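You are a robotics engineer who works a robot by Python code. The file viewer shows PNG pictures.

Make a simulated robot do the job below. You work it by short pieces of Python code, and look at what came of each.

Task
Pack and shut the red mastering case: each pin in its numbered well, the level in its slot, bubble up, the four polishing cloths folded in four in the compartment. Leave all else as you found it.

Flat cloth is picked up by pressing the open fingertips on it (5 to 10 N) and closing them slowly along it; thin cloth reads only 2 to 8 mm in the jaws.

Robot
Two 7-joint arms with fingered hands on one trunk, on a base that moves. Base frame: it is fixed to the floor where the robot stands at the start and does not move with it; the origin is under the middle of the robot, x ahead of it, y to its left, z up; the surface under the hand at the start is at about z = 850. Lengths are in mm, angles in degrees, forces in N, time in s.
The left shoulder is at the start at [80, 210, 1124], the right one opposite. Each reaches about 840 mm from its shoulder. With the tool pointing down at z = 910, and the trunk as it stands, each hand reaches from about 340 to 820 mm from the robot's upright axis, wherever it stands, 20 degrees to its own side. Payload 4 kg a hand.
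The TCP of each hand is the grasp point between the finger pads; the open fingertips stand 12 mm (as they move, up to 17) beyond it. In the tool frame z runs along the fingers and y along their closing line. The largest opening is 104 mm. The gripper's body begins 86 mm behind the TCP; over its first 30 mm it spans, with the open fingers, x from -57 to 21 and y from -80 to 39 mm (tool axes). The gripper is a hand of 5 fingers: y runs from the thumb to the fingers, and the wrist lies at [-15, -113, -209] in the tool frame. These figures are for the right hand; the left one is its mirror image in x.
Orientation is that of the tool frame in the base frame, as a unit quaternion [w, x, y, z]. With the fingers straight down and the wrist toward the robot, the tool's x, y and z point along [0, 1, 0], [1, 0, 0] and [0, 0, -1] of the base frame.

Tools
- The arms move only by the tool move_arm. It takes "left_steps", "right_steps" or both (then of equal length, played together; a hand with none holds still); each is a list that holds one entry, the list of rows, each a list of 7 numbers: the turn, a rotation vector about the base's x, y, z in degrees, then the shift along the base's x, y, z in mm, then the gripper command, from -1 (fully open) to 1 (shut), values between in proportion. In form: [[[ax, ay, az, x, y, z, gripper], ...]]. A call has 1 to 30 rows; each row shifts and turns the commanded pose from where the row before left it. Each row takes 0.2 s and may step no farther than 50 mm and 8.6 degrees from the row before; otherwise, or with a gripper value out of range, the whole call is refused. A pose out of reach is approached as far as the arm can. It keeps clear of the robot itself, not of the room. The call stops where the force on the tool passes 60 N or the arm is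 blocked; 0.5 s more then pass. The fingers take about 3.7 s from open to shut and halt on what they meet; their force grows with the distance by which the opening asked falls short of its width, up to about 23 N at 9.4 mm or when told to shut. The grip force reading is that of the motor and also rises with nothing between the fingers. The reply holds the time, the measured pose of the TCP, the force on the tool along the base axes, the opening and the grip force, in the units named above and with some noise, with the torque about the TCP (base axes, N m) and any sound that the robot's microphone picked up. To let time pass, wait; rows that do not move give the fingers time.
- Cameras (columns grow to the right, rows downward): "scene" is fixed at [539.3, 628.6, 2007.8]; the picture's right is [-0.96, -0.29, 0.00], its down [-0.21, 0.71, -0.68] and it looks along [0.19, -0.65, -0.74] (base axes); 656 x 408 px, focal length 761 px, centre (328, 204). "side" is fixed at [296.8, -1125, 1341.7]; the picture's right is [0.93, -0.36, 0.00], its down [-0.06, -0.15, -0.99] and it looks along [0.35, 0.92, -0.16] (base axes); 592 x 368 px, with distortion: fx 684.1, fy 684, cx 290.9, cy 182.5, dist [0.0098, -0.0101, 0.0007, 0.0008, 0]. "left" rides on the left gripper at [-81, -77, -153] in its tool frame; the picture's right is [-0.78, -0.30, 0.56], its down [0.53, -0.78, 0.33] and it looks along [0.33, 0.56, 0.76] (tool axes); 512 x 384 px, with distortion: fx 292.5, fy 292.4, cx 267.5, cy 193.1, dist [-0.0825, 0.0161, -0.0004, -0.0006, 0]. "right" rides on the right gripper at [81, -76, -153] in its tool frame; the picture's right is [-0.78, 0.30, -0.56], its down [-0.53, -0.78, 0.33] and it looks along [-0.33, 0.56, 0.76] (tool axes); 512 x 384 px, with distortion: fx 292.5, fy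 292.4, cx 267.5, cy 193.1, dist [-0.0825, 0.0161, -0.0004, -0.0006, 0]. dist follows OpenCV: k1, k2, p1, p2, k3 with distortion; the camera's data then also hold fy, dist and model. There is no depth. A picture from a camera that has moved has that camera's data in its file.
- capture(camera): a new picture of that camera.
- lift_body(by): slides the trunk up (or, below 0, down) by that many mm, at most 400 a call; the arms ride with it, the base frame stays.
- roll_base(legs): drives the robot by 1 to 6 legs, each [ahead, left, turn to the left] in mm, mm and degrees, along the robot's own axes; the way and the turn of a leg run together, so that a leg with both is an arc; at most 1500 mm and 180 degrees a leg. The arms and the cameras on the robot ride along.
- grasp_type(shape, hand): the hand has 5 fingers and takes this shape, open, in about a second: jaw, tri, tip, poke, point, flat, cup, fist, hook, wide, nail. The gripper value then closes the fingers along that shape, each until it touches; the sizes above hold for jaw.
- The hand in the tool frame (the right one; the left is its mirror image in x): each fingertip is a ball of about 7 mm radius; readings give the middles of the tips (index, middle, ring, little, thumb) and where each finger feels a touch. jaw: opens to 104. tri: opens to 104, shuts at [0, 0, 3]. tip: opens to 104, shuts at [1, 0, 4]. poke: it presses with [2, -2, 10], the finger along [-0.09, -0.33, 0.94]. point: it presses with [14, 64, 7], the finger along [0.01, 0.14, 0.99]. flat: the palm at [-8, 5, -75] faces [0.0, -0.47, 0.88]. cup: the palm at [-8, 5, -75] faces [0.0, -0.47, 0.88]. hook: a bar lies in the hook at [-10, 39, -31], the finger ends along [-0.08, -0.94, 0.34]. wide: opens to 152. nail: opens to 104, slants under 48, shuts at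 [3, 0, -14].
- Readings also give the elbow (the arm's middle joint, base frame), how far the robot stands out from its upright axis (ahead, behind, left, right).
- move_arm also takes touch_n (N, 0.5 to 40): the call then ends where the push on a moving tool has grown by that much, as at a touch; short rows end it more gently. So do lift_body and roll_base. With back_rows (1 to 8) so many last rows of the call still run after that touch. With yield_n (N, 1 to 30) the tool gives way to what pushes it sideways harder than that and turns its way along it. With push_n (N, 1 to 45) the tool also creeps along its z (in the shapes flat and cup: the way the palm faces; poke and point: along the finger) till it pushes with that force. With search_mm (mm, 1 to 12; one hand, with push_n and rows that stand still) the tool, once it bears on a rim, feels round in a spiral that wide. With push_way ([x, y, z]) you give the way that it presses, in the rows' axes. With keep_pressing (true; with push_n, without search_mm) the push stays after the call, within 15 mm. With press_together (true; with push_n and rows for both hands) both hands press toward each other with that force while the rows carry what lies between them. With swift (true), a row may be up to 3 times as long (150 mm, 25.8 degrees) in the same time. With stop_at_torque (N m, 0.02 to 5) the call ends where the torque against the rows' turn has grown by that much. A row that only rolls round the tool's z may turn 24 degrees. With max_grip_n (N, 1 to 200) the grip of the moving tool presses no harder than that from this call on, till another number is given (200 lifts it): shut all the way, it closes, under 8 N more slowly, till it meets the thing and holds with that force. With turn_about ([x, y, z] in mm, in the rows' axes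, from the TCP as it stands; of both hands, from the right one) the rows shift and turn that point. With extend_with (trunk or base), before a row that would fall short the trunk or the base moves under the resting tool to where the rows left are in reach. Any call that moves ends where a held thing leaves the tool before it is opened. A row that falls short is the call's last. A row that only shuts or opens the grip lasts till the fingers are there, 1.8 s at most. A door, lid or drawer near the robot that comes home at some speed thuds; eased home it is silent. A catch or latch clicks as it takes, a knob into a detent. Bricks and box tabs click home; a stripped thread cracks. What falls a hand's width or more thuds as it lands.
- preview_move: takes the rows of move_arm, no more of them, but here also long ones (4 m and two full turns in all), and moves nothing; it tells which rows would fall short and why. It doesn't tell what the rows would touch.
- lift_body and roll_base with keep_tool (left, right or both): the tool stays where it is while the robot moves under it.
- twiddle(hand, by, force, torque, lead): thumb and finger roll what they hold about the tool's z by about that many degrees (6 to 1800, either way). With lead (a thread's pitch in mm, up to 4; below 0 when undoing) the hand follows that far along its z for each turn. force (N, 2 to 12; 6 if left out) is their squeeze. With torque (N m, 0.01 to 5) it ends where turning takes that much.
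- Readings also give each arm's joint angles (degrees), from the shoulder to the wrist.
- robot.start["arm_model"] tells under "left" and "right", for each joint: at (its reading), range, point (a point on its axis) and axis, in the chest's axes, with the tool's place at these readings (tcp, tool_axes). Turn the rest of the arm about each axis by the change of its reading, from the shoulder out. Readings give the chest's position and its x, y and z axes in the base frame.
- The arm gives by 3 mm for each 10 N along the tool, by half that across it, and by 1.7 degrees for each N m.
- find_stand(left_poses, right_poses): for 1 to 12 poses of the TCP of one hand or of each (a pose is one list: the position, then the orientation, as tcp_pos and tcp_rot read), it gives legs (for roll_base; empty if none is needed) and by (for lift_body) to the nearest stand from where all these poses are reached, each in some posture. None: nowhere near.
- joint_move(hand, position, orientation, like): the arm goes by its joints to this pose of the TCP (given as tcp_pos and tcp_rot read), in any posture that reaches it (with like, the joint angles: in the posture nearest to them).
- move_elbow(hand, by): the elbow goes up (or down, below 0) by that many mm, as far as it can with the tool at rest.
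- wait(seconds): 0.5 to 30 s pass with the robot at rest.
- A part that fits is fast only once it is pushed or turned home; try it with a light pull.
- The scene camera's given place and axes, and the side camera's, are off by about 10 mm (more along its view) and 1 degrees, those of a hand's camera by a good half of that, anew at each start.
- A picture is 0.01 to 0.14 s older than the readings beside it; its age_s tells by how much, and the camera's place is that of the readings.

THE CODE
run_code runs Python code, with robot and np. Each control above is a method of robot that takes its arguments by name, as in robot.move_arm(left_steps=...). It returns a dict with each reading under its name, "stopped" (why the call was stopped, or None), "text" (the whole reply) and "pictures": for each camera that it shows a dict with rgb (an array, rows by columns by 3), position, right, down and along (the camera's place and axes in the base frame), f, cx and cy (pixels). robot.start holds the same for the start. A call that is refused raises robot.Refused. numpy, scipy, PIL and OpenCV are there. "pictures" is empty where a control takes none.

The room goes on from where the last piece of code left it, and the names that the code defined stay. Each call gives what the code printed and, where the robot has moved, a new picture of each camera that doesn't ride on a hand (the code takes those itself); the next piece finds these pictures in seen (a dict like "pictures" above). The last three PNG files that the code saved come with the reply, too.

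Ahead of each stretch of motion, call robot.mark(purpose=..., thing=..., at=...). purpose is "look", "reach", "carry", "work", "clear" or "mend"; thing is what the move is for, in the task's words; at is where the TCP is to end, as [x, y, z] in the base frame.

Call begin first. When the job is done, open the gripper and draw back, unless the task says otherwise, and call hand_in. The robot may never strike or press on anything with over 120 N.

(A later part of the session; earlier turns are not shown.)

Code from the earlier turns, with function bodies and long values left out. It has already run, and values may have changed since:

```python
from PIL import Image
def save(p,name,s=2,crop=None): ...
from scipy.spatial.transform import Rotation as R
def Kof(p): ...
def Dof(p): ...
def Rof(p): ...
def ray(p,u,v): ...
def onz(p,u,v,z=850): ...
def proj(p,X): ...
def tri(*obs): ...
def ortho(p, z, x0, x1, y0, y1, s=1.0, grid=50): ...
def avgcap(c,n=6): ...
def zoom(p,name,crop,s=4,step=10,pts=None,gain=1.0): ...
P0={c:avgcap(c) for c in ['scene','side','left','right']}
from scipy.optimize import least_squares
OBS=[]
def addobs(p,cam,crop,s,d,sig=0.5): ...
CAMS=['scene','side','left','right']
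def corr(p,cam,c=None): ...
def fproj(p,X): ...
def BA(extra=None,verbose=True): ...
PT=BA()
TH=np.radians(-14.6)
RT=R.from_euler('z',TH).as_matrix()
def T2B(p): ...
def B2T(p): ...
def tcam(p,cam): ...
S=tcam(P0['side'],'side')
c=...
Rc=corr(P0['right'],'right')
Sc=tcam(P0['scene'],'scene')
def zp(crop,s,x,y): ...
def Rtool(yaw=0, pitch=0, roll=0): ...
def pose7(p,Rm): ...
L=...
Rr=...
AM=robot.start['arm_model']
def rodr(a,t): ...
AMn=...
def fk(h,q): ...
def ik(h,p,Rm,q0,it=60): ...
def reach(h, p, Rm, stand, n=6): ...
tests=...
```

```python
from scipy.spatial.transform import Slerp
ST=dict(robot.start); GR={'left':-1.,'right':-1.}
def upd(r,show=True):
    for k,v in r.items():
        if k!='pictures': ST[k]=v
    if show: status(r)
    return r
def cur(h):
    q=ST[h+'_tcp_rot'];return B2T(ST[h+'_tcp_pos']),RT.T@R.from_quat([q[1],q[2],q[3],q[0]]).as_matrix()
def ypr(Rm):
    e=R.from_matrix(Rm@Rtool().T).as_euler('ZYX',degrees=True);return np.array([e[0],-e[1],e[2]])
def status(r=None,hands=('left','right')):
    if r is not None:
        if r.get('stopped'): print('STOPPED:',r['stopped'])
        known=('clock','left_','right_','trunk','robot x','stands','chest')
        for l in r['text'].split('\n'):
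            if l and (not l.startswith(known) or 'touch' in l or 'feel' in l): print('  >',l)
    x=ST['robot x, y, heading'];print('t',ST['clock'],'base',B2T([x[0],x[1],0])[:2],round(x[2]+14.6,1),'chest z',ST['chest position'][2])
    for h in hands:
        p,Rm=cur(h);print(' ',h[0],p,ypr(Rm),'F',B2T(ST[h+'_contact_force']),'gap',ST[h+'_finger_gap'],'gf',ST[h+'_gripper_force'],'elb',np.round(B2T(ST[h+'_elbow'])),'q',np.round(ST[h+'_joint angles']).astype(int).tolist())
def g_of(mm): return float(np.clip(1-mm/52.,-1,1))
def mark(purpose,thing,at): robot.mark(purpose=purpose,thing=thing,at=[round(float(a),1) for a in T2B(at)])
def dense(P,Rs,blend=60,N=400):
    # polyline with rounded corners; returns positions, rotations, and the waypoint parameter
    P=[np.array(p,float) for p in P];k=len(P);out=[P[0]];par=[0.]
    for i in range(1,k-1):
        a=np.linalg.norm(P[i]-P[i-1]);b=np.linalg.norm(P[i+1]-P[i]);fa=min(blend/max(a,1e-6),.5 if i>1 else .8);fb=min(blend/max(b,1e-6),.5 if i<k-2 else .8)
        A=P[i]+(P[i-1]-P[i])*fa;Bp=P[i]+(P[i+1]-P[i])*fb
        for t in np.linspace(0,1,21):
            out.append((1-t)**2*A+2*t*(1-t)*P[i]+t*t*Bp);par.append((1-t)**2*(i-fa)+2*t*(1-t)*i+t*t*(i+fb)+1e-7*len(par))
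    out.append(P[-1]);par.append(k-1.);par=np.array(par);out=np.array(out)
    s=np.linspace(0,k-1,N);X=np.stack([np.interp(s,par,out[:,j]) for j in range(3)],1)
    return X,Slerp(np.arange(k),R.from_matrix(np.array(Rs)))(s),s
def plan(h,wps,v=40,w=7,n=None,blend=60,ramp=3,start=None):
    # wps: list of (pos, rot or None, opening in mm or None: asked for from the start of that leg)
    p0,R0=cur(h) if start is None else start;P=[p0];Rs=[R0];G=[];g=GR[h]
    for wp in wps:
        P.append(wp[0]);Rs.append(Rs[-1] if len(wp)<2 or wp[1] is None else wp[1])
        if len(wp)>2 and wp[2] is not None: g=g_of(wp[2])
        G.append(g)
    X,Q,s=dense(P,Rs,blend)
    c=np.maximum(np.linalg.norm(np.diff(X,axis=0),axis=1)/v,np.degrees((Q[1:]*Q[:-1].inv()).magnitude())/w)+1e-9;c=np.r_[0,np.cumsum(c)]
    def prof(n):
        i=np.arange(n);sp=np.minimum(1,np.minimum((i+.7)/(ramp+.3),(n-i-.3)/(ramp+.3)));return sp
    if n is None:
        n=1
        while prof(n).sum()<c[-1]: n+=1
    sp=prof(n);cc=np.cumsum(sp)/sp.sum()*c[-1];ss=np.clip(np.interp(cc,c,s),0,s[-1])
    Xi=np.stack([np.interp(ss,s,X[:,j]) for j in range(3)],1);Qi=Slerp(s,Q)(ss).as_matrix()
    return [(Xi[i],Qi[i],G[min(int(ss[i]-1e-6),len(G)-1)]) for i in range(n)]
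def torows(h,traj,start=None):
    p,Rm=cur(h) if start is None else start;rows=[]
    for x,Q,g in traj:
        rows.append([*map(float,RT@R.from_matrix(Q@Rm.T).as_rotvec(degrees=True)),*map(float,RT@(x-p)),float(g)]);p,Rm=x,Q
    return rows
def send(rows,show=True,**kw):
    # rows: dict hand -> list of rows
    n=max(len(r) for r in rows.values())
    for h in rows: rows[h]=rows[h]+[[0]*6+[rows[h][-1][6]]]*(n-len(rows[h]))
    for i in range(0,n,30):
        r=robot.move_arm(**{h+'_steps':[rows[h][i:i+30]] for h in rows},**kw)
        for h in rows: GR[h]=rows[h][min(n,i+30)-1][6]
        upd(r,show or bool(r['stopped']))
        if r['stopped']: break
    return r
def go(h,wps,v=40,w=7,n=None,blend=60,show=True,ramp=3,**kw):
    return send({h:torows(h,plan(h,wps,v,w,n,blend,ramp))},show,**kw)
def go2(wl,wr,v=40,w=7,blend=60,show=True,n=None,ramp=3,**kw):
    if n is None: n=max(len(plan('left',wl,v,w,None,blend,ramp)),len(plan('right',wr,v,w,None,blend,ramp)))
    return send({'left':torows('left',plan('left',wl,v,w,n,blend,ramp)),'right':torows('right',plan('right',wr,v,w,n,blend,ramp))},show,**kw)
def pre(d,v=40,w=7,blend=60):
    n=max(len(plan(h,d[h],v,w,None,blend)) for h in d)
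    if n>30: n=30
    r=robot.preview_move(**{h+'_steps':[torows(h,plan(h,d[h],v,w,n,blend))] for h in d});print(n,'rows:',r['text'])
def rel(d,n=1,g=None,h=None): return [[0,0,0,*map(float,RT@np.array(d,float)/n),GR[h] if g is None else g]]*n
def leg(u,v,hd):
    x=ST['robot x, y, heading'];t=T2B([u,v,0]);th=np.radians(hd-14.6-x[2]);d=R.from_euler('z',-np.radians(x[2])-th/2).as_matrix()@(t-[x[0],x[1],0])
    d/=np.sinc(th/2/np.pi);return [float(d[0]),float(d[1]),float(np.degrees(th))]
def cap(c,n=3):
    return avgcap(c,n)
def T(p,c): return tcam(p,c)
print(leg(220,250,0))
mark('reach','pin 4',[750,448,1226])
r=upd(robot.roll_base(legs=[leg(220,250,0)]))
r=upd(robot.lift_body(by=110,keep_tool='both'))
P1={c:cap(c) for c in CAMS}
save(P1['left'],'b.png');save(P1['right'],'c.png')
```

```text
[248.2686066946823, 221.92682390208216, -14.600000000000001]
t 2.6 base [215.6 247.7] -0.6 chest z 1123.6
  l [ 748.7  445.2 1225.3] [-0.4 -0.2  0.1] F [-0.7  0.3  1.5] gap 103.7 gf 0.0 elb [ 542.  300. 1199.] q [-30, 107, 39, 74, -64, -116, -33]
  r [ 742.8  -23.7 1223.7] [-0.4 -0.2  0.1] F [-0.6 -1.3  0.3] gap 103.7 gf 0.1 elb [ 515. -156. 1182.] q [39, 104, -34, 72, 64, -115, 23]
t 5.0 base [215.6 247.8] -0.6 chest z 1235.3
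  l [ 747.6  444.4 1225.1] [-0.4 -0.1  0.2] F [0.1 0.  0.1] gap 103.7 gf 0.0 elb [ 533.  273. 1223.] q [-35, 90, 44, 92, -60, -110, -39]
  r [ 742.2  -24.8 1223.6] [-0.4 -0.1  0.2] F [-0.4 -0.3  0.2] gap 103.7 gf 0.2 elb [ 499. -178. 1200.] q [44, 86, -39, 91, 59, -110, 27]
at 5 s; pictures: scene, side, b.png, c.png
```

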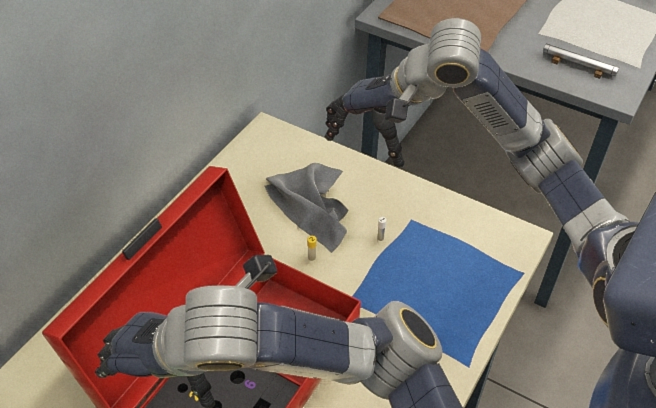

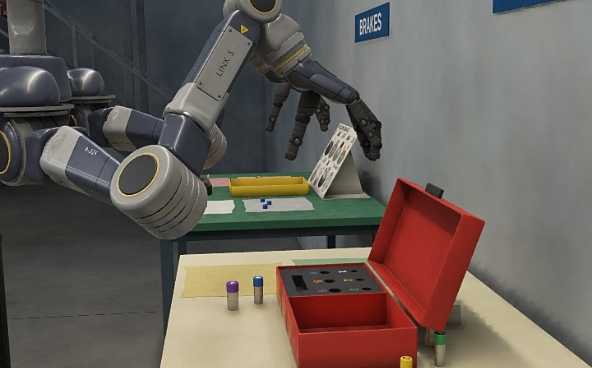

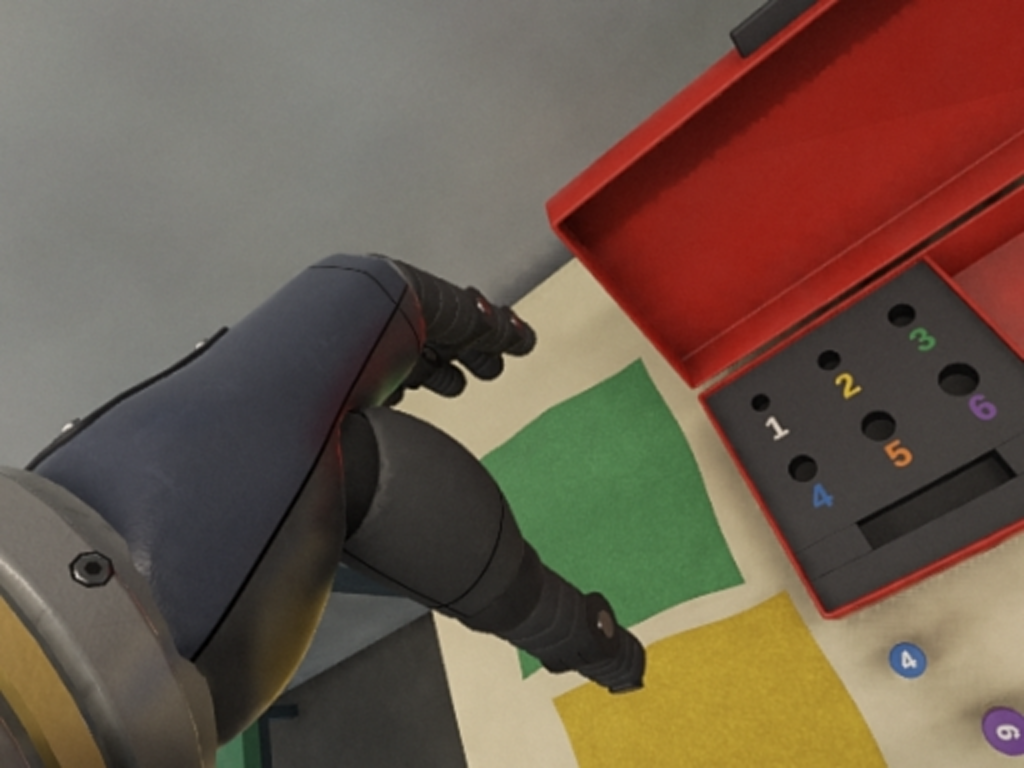

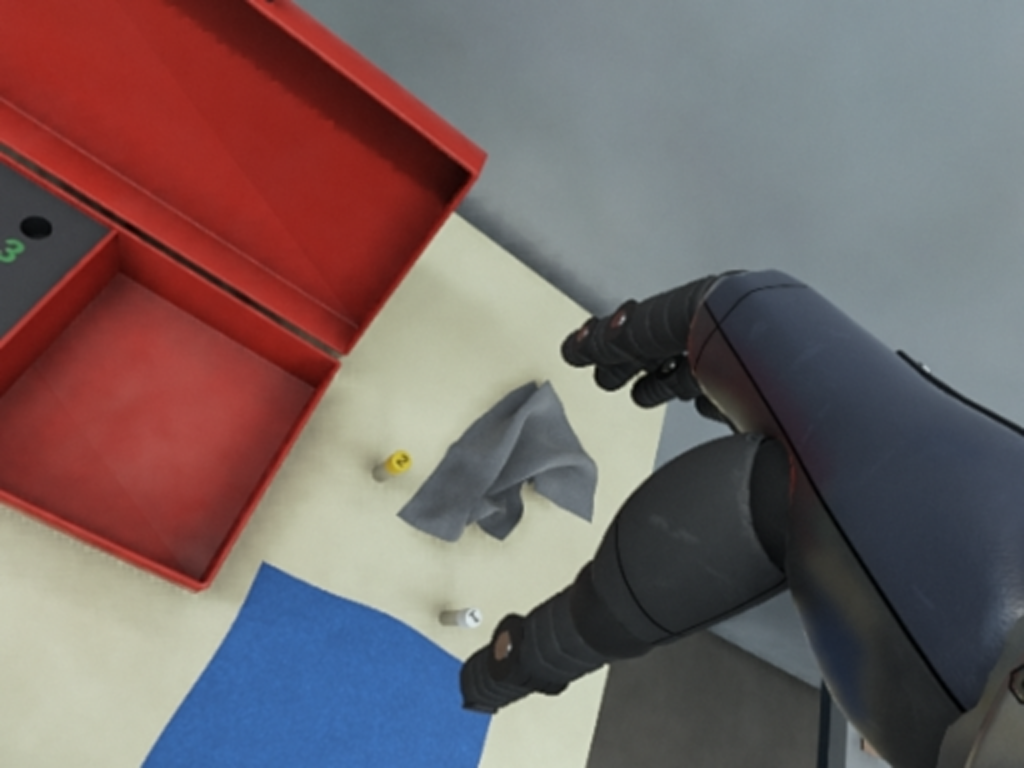

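```python
from scipy.ndimage import map_coordinates, gaussian_filter
def sample(p,X):
    uv=proj(p,X.reshape(-1,3));return np.stack([map_coordinates(p['rgb'][...,c].astype(float),[uv[:,1],uv[:,0]],order=1,mode='nearest') for c in range(3)],1).reshape(*X.shape[:-1],3)
def fitcirc(p,c,r,it=3,rng=4,angs=None,sign=1):
    # circle in a level plane; edge = dark inside, light outside (sign=1), or any colour step (sign=0)
    c=np.array(c,float);a=np.radians(np.arange(0,360,7.5)) if angs is None else np.radians(angs);D=np.stack([np.cos(a),np.sin(a),0*a],1)
    for k in range(it):
        rr=np.arange(r-rng,r+rng,.1);I=sample(p,c+D[:,None]*rr[None,:,None]);I=gaussian_filter(I,(0,5,0));G=np.diff(I,axis=1)
        G=np.maximum(G.sum(2),0) if sign==1 else np.linalg.norm(G,axis=2)
        W=np.maximum(G-.6*G.max(1,keepdims=True),0)+1e-9;re=(W*(rr[:-1]+.05)).sum(1)/W.sum(1);E=c[:2]+D[:,:2]*re[:,None]
        s=least_squares(lambda x:np.linalg.norm(E-x[:2],axis=1)-x[2],[*c[:2],r],loss='cauchy',f_scale=.3);c[:2]=s.x[:2];r=s.x[2];rng=max(2.5,rng*.7)
    return c,r,np.median(np.abs(s.fun))
WR={1:7,2:8,3:9,4:10,5:11,6:12}
for nm,p in [('L0',T(P0['left'],'left')),('L1',T(P1['left'],'left')),('R0',T(P0['right'],'right')),('R1',T(P1['right'],'right')),('Sc',Sc)]:
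    for i in range(1,7):
        c=B2T(PT['w%d'%i]);uv=proj(p,c)[0]
        if 8<uv[0]<p['rgb'].shape[1]-8 and 8<uv[1]<p['rgb'].shape[0]-8:
            cc,r,e=fitcirc(p,c,WR[i]);print(nm,i,cc,round(2*r,1),round(e,2))
zoom(P1['left'],'b.png',(262,90,512,384),s=4)
zoom(P1['right'],'c.png',(0,60,320,340),s=4)
```

```text
L0 1 [868.2 387.7 914.4] 14.3 0.25
L0 2 [867.9 325.7 914.4] 16.6 0.15
L0 3 [867.7 263.9 914.4] 18.6 0.17
L0 4 [804.1 387.5 914.4] 20.5 0.14
L0 5 [803.9 325.9 914.4] 22.4 0.17
L0 6 [803.8 264.  914.4] 25.0 0.15
L1 1 [867.  387.2 914.4] 14.7 0.12
L1 2 [867.1 325.5 914.4] 16.8 0.13
L1 3 [866.9 264.  914.4] 18.9 0.08
L1 4 [803.5 387.3 914.4] 21.0 0.13
L1 5 [803.1 325.6 914.4] 22.9 0.1
L1 6 [803.1 264.1 914.4] 25.0 0.1
R0 3 [867.1 263.7 914.4] 18.3 0.12
R0 6 [803.6 263.4 914.4] 24.4 0.16
R1 3 [868.4 263.4 914.4] 18.6 0.05
Sc 2 [868.5 326.4 914.4] 16.5 0.14
Sc 3 [868.5 264.5 914.4] 18.4 0.14
Sc 6 [804.2 264.6 914.4] 24.6 0.14
at 5 s; pictures: b.png, c.png
```

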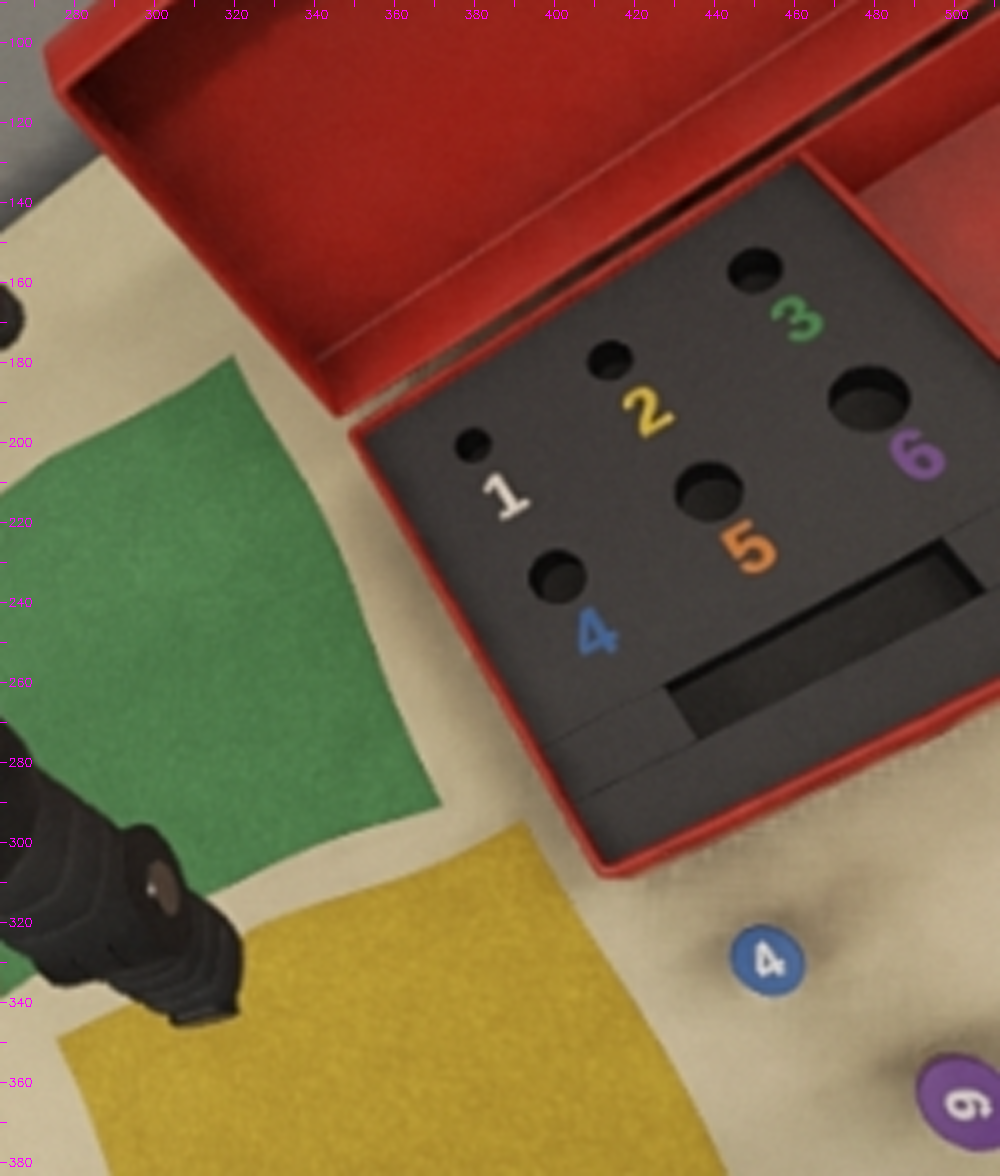

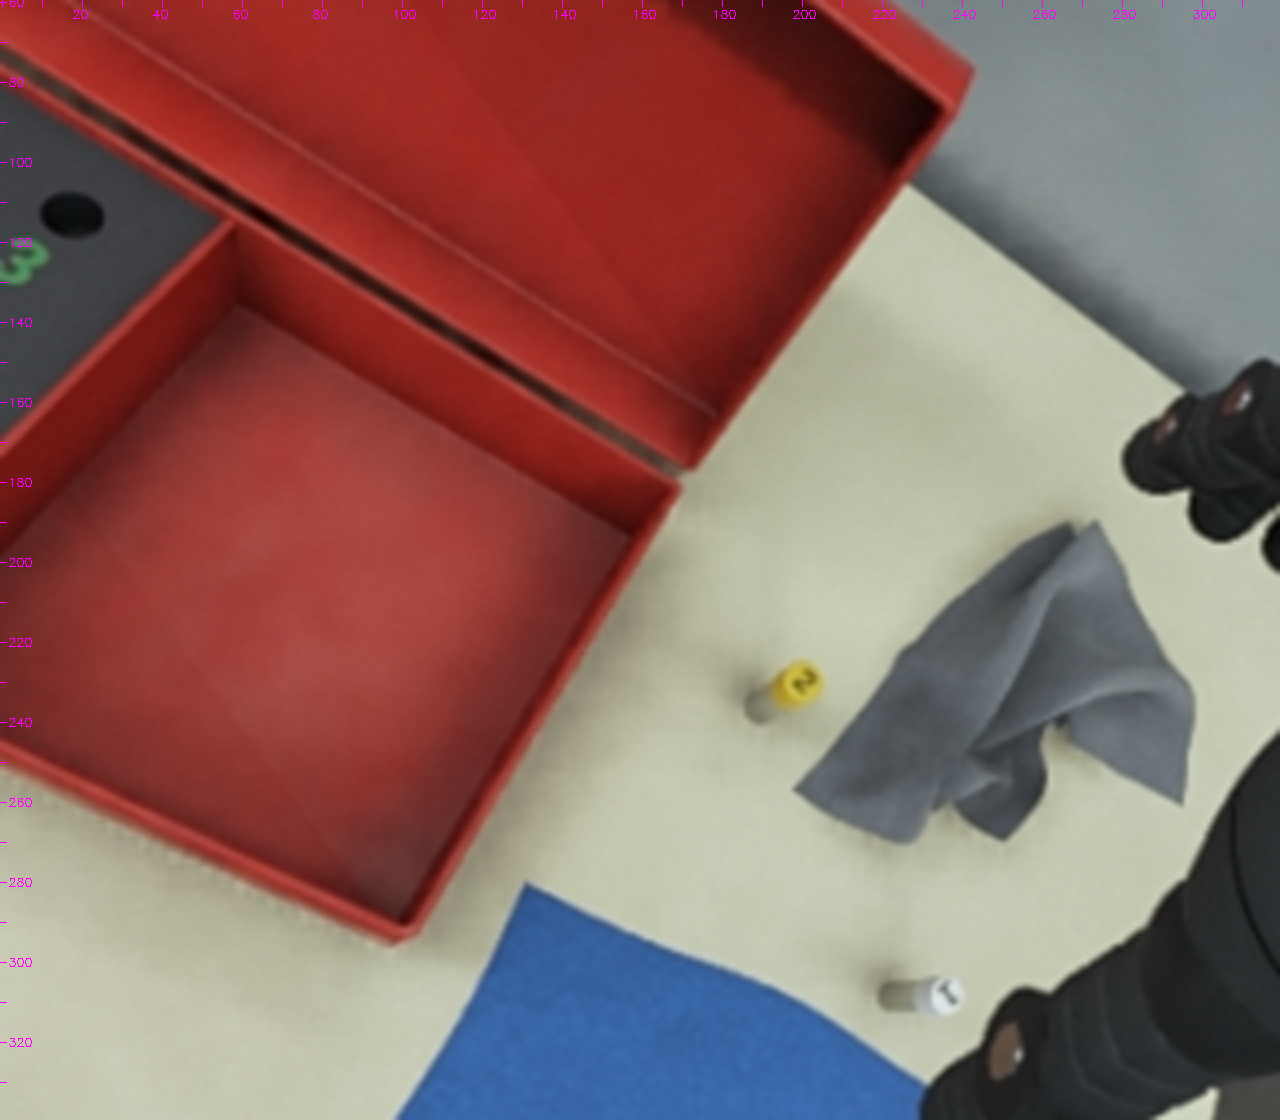

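```python
addobs(P1['left'],'left',(262,90),4,dict(p4=(768,960),p6=(968,1102),t_yBL=(57,1040),BL=(348,434),FL=(606,880),lidBL=(339,417)))
addobs(P1['right'],'right',(0,60),4,dict(p2=(803,681),p1=(947,994),t_p2=(761,708),t_p1=(894,996),gA=(793,789),gB=(1185,806),FR=(405,945),BR=(683,486),lidBR=(692,472)))
def addwells(p,cam,ids,sig=.25):
    q=T(p,cam)
    for i in ids:
        cc,r,e=fitcirc(q,B2T(PT['w%d'%i]),WR[i]+.4);uv=proj(q,cc)[0]
        OBS[:]=[o for o in OBS if not(o[0] is p and o[2]=='w%d'%i)];OBS.append((p,cam,'w%d'%i,uv[0],uv[1],sig))
addwells(P0['left'],'left',range(1,7));addwells(P1['left'],'left',range(1,7));addwells(P0['right'],'right',[3,6]);addwells(P1['right'],'right',[3]);addwells(P0['scene'],'scene',[2,3,6])
PT=BA()
def showpts(): 
    for n in PT:
        if n[0] in 'wp' or n.startswith('t_p'): print(n,B2T(PT[n]),end='; ')
    print()
showpts()
mark('reach','pin 6',[605,368,897])
r=upd(robot.grasp_type(shape='tri',hand='left'),False)
r=upd(robot.grasp_type(shape='tri',hand='right'))
print(r['text'])
zoom(cap('side'),'a.png',(230,20,420,190),s=6,gain=1.5)
```

```text
rms 0.6596352452220373 zt 849.9126631493068
scene [-0.09, -0.59, -0.0, 9.42, -10.57, -3.86]
side [0.19, 0.04, -0.59, 4.53, 0.92, 0.9]
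left [0.03, 0.09, -0.35, -0.92, -0.05, -0.37]
right [0.38, 0.24, -0.07, -3.11, -0.26, 3.2]
  out right lidFR [-6.  0.]
p1 [ 765.8 -167.   905.9]; p2 [856.1 -52.4 908.1]; p4 [660.1 395.4 906.8]; p6 [604.7 367.  907. ]; t_p1 [ 766.4 -167.8  850.2]; t_p2 [857.7 -53.4 850.1]; t_p4 [660.3 395.6 850.1]; t_p6 [604.8 366.8 849.5]; w1 [866.5 387.  914.1]; w2 [866.6 325.3 914.1]; w3 [866.7 263.6 914. ]; w4 [803. 387. 914.]; w5 [802.7 325.4 914.1]; w6 [802.7 263.7 914. ]; 
t 6.8 base [215.6 247.8] -0.6 chest z 1235.3
  l [ 747.5  444.4 1225.6] [-0.4 -0.1  0.2] F [-0.   0.1  0.1] gap 102.1 gf 0.1 elb [ 533.  273. 1223.] q [-35, 90, 44, 92, -60, -110, -39]
  r [ 742.   -24.7 1224.1] [-0.4 -0.1  0.2] F [-0.4 -0.3 -0.1] gap 102.1 gf 0.0 elb [ 499. -178. 1200.] q [44, 86, -39, 91, 59, -110, 27]
clock: 6.8
left_tcp_pos: [835.4, 241.6, 1225.6]
left_tcp_rot: [-0.002, 0.793, 0.609, 0.001]
left_contact_force: [0.0, 0.1, 0.1]
left_ft_torque: [0.03, 0.01, -0.18]
left_finger_gap: 102.1
left_gripper_force: 0.1
left_shape: tri
left_fingertips: [[-8.1, 58.2, 2.8], [9.0, 59.7, 3.5], [24.2, -6.7, -54.9], [36.5, -9.1, -60.4], [-0.2, -59.8, 2.5]]
left_joint angles: [-35.2, 90.3, 44.5, 91.8, -59.6, -110.0, -39.2]
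left_elbow: [585.0, 130.0, 1223.0]
right_tcp_pos: [711.8, -210.9, 1224.1]
right_tcp_rot: [-0.002, 0.793, 0.609, 0.001]
right_contact_force: [-0.5, -0.2, -0.1]
right_ft_torque: [-0.13, -0.06, -0.06]
right_finger_gap: 102.1
right_gripper_force: 0.0
right_shape: tri
right_fingertips: [[9.2, 58.2, 2.3], [-8.3, 59.4, 4.7], [-24.9, -6.8, -53.1], [-36.0, -9.2, -56.9], [-0.2, -59.1, 2.0]]
right_joint angles: [43.8, 86.3, -38.8, 90.6, 59.2, -110.0, 26.9]
right_elbow: [438.0, -298.0, 1200.0]
trunk travel left (down, up): [-609.0, 231.0]
robot x, y, heading: [271.1, 185.5, -15.2]
stands out: [610.0, 270.0, 300.0, 500.0]
chest position: [275.2, 185.2, 1235.3]
chest axes: [[0.9658, -0.2594, -0.0029], [0.2594, 0.9658, 0.001], [0.0026, -0.0017, 1.0]]
at 7 s; pictures: scene, side, a.png
```

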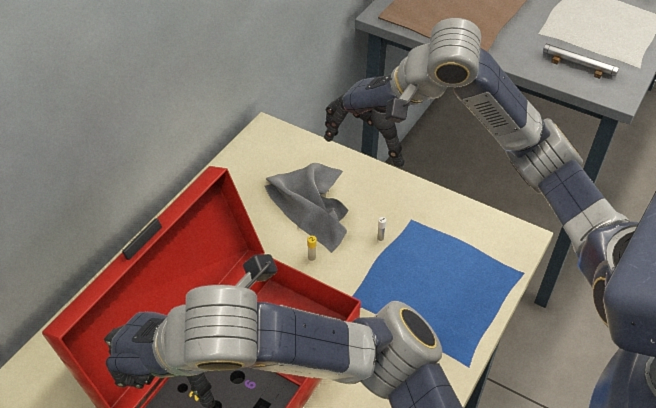

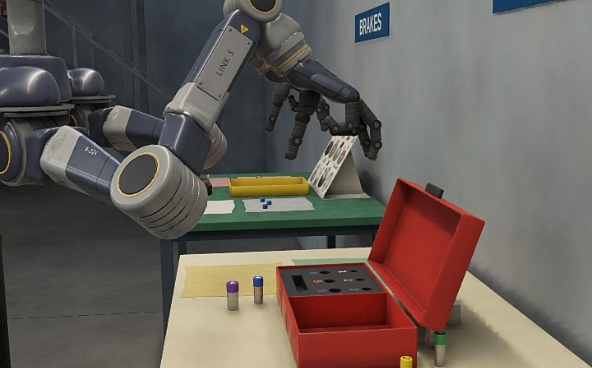

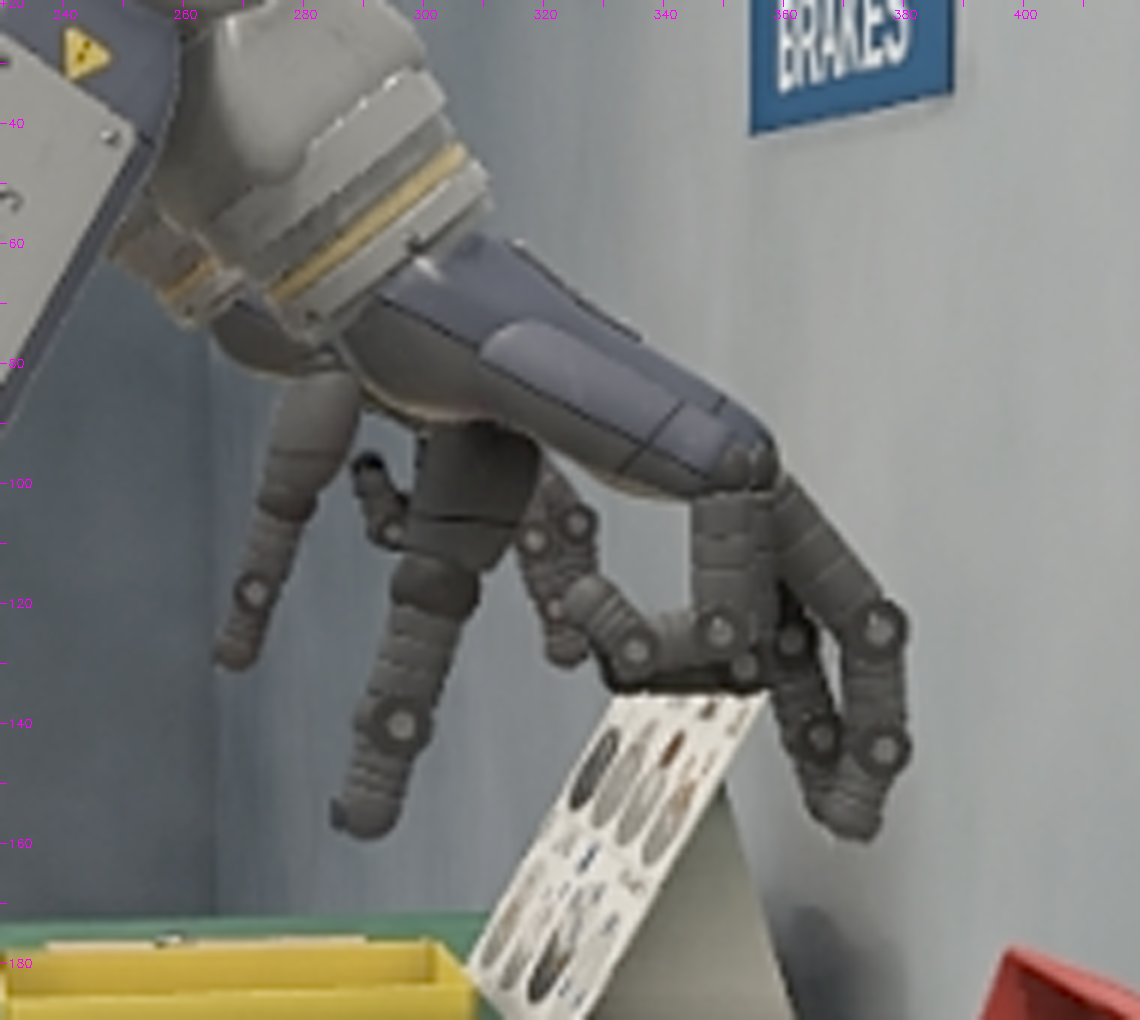

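```python
wl=[([605,367,1000],Rtool(-40),46),([605,367,950],None,None)]
wr=[([766,-167,1000],Rtool(20),40),([766,-167,950],None,None)]
pre({'left':wl,'right':wr})
mark('reach','pin 6',[605,367,950])
r=go2(wl,wr,v=30)
print(ST['left_fingertips'],ST['right_fingertips'])
P2={c:cap(c) for c in ('left','right')}
save(P2['left'],'b.png');save(P2['right'],'c.png')
```

```text
12 rows: every row is in reach
left fingertips at the last pose, as now bent (base frame): [[704.0, 152.0, 948.0], [719.0, 161.0, 947.0], [694.0, 224.0, 1006.0], [703.0, 232.0, 1012.0], [642.0, 253.0, 949.0]]
right fingertips at the last pose, as now bent (base frame): [[755.0, -338.0, 948.0], [758.0, -356.0, 947.0], [694.0, -378.0, 1004.0], [693.0, -389.0, 1008.0], [640.0, -358.0, 949.0]]
  > left joints allow a turn about the tool's z of: [80.0, -40.0]
  > right joints allow a turn about the tool's z of: [120.0, -80.0]
t 10.9 base [215.6 247.8] -0.6 chest z 1233.6
  l [604.1 369.  950.6] [-39.9   0.1  -0. ] F [-0.1 -0.8  1.3] gap 45.8 gf 0.0 elb [ 394.  184. 1161.] q [-66, 75, 103, 126, -34, -95, -99]
  r [ 764.9 -166.1  950.8] [19.5 -0.1 -0.1] F [-0.7  1.7  0.1] gap 40.7 gf 0.0 elb [ 383. -182. 1051.] q [64, 55, -53, 75, 61, -76, -29]
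[[-9.9, 29.7, 4.6], [8.1, 30.0, 3.5], [25.8, -7.1, -56.3], [36.0, -7.8, -62.1], [-0.1, -30.7, 2.5]] [[8.7, 27.9, 3.9], [-9.1, 26.8, 4.5], [-24.7, -7.5, -54.0], [-35.7, -7.8, -61.3], [0.1, -27.7, 2.4]]
at 11 s; pictures: scene, side, b.png, c.png
```

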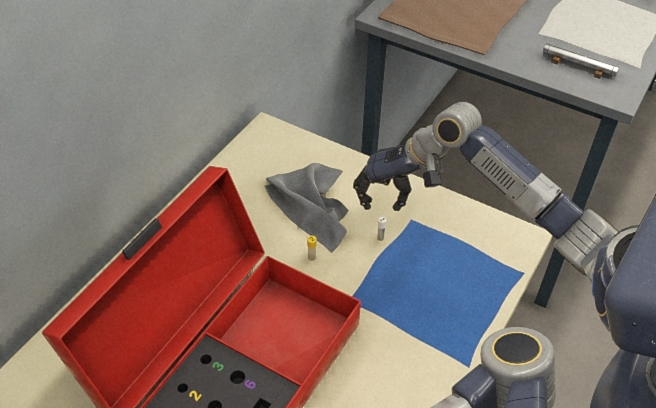

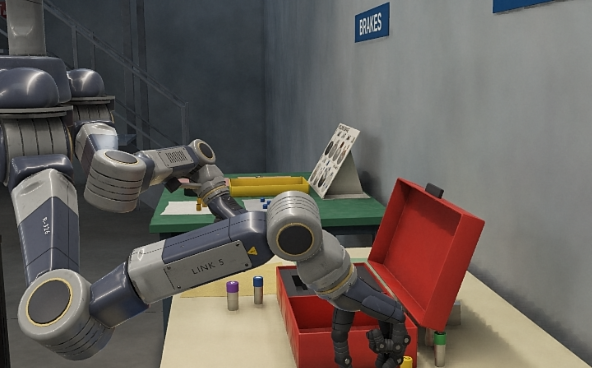

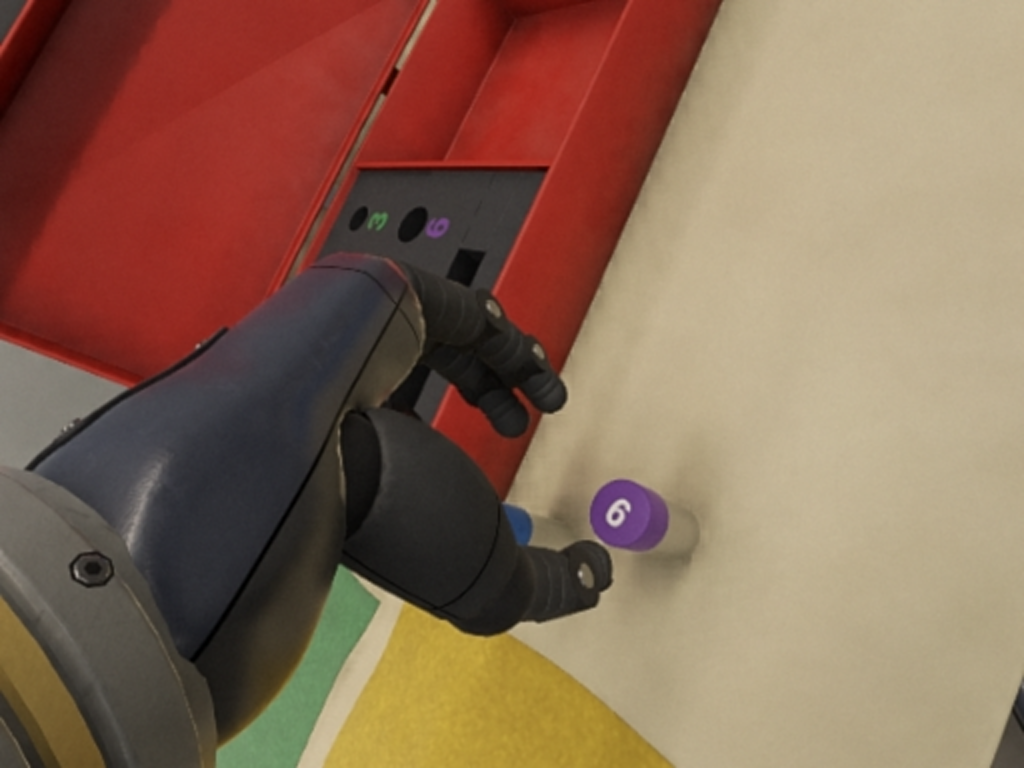

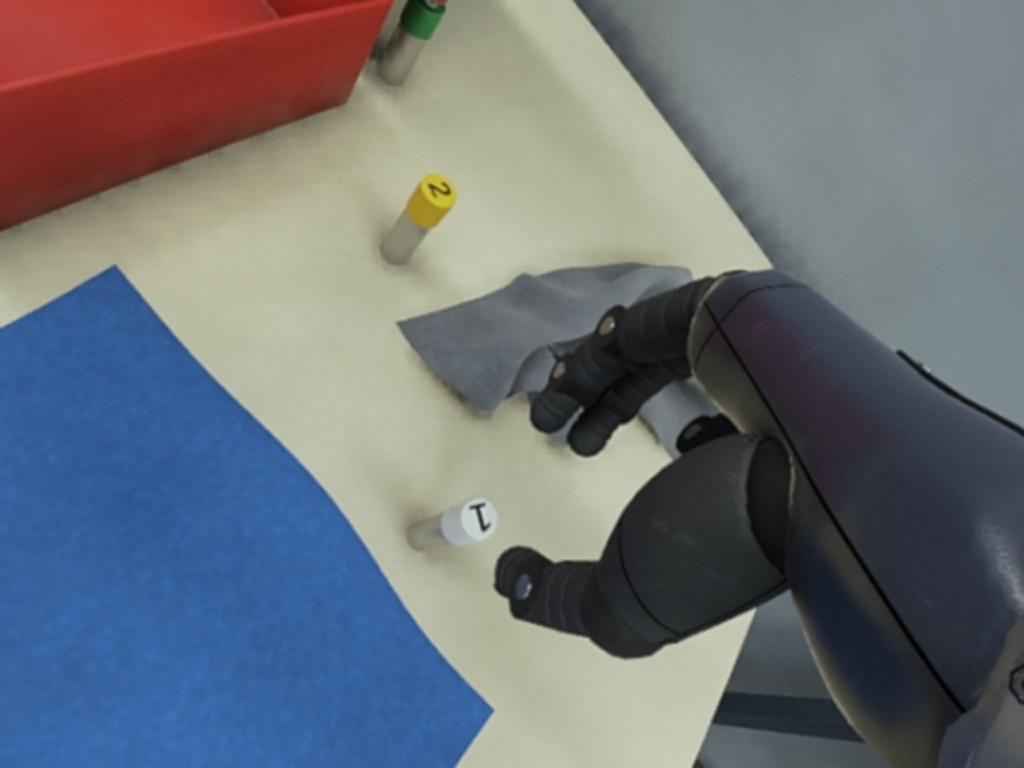

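```python
def tips(h):
    p,Rm=cur(h);return p+np.array(ST[h+'_fingertips'])@Rm.T
def circ(c,r,n=16): a=np.linspace(0,2*np.pi,n,endpoint=False);return np.array(c)+r*np.stack([np.cos(a),np.sin(a),0*a],1)
L2=T(P2['left'],'left');R2=T(P2['right'],'right')
zoom(P2['left'],'a.png',(230,160,370,310),s=7,pts=np.vstack([proj(L2,tips('left')[[0,1,4]]),proj(L2,circ(B2T(PT['p6']),12.5))]),gain=1.8)
zoom(P2['right'],'b.png',(180,170,320,320),s=7,pts=np.vstack([proj(R2,tips('right')[[0,1,4]]),proj(R2,circ(B2T(PT['p1']),7.5))]),gain=1.8)
zoom(P2['right'],'c.png',(40,0,260,180),s=5,pts=proj(R2,circ(B2T(PT['p2']),8.5)))
```

```text
at 11 s; pictures: a.png, b.png, c.png
```

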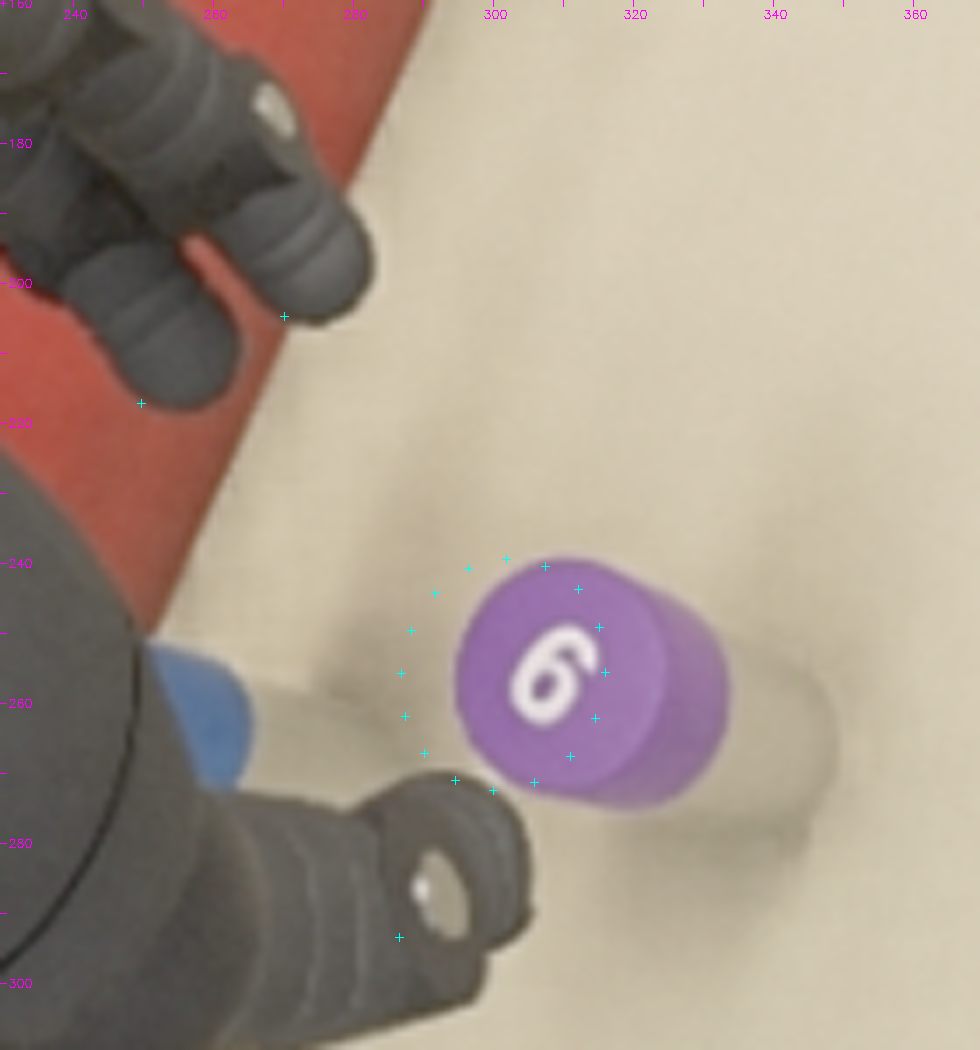

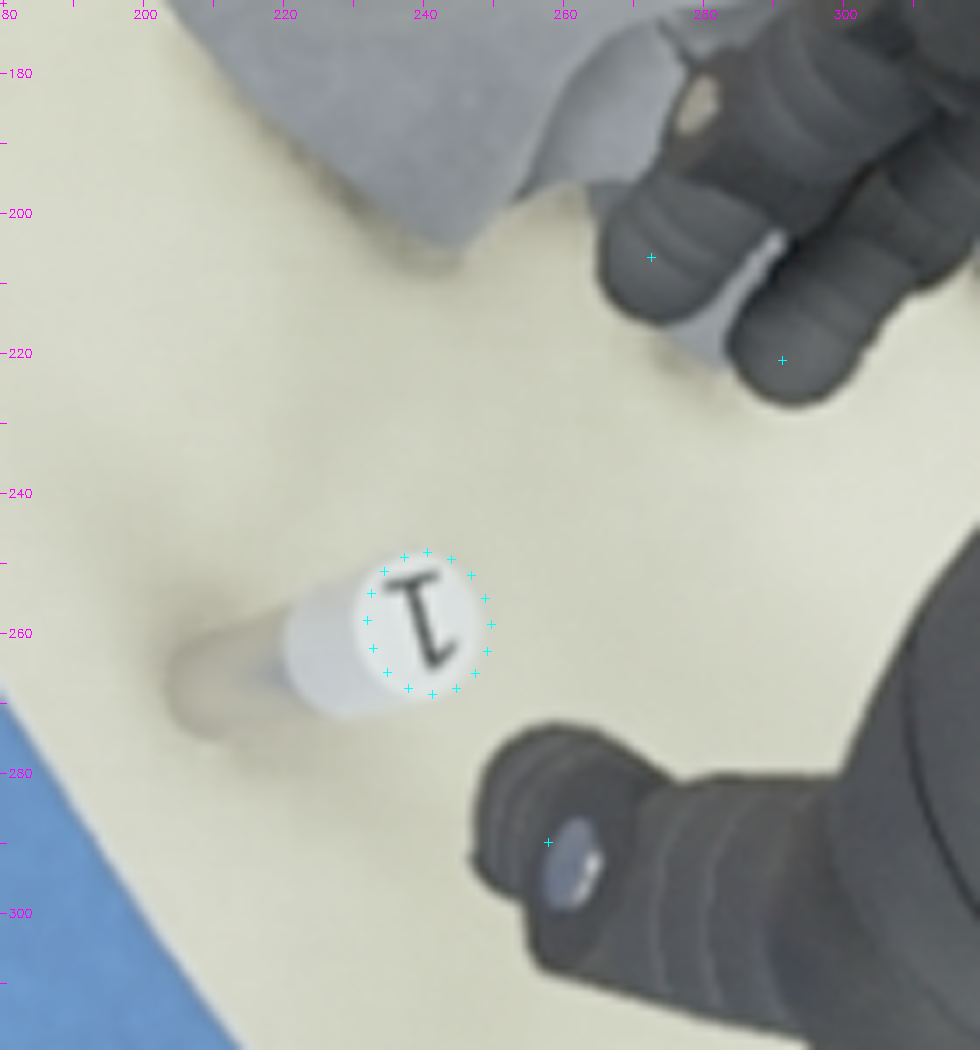

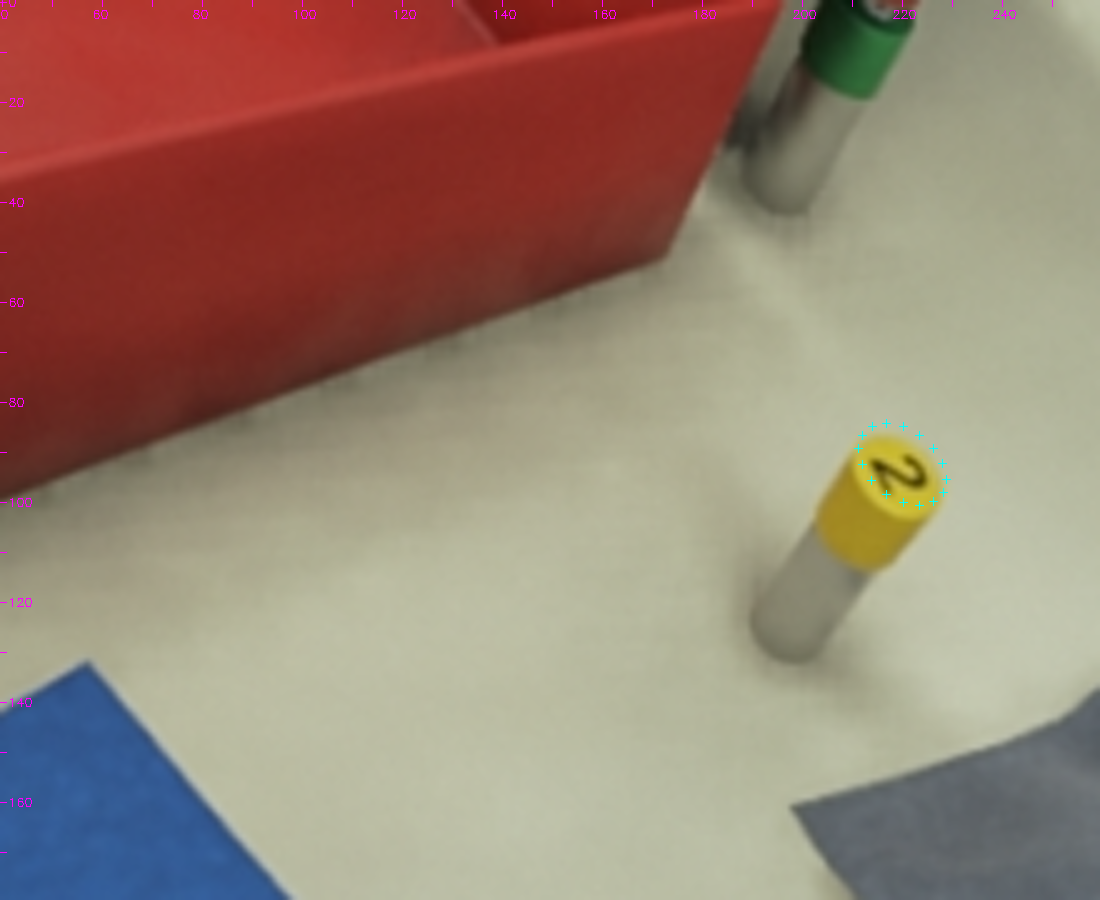

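```python
KNOWN={}
tl=tips('left');tr=tips('right')
for nm,X in [('k_l0',tl[0]),('k_l1',tl[1]),('k_l4',tl[4]),('k_r0',tr[0]),('k_r1',tr[1]),('k_r4',tr[4])]: KNOWN[nm]=T2B(X)
addobs(P2['left'],'left',(230,160),7,dict(k_l0=(312,263),k_l1=(181,351),k_l4=(449,862)),.8)
addobs(P2['right'],'right',(180,170),7,dict(k_r0=(660,260),k_r1=(793,341),k_r4=(558,812)),.8)
addobs(P2['left'],'left',(230,160),7,dict(p6=(560,676)),.3)
addobs(P2['right'],'right',(180,170),7,dict(p1=(418,624),t_p1=(213,686)),.4)
addobs(P2['right'],'right',(40,0),5,dict(p2=(897,477),t_p2=(790,625),gA=(789,806)),.4)
zoom(P2['left'],'a.png',(150,60,300,160),s=8,gain=1.5)
def extra(X):
    r=[]
    for n in KNOWN:
        if n in X: r+=list((X[n]-KNOWN[n])/.7)
    for i in (1,2,3,4,5,6):
        if 'p%d'%i in X and 't_p%d'%i in X: r+=list((X['p%d'%i][:2]-X['t_p%d'%i][:2])/.2)
        if 'p%d'%i in X and i!=6: r.append((X['p%d'%i][2]-X['p6'][2])/.2)
    return r
PT=BA(extra);showpts()
addwells(P2['left'],'left',[3,6],.35)
PT=BA(extra);showpts()
L2=T(P2['left'],'left');R2=T(P2['right'],'right')
zoom(P2['left'],'b.png',(230,160,370,310),s=7,pts=np.vstack([proj(L2,tips('left')[[0,1,4]]),proj(L2,circ(B2T(PT['p6']),12.5)),proj(L2,circ(B2T(PT['t_p6']),11))]),gain=1.8)
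zoom(P2['left'],'a.png',(150,60,300,160),s=8,gain=1.5,pts=np.vstack([proj(L2,circ(B2T(PT['w6']),12.5)),proj(L2,circ(B2T(PT['w3']),9.5))]))
```

```text
rms 0.6834158060290048 zt 849.7955956948412
scene [-0.08, -0.73, 0.21, 7.17, -8.29, -15.26]
side [0.11, 0.24, -0.68, 4.63, 1.85, -5.02]
left [0.2, 0.1, -0.29, -4.59, 4.77, -3.17]
right [0.45, 0.45, 0.09, -3.41, -0.07, -1.83]
  out right lidFR [-6.3  0.1]
p1 [ 762.2 -165.9  905.9]; p2 [853.8 -51.  905.9]; p4 [654.9 400.3 905.9]; p6 [599.2 371.5 905.9]; t_p1 [ 762.2 -165.9  850.3]; t_p2 [853.9 -51.  851.1]; t_p4 [654.9 400.3 849.6]; t_p6 [599.2 371.5 848.9]; w1 [862.8 392.3 913. ]; w2 [863.1 330.2 913. ]; w3 [863.2 268.2 913. ]; w4 [798.9 392.2 913. ]; w5 [798.7 330.2 913.1]; w6 [798.9 268.  913. ]; 
rms 0.680576956350838 zt 849.9860333718431
scene [-0.08, -0.72, 0.23, 7.49, -8.35, -15.27]
side [0.11, 0.26, -0.68, 4.84, 1.65, -5.12]
left [0.22, 0.1, -0.28, -4.58, 4.78, -3.61]
right [0.45, 0.45, 0.11, -3.39, -0.04, -2.02]
  out right lidFR [-6.3  0.1]
p1 [ 762.  -166.   906.1]; p2 [853.6 -51.  906.1]; p4 [654.6 400.2 906.1]; p6 [598.9 371.6 906.1]; t_p1 [ 762.  -166.   850.5]; t_p2 [853.6 -51.  851.3]; t_p4 [654.6 400.2 849.8]; t_p6 [598.9 371.5 849.1]; w1 [862.5 392.3 913.2]; w2 [862.7 330.2 913.2]; w3 [862.8 268.  913.2]; w4 [798.6 392.2 913.2]; w5 [798.4 330.1 913.2]; w6 [798.6 267.9 913.1];
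at 11 s; pictures: b.png, a.png
```

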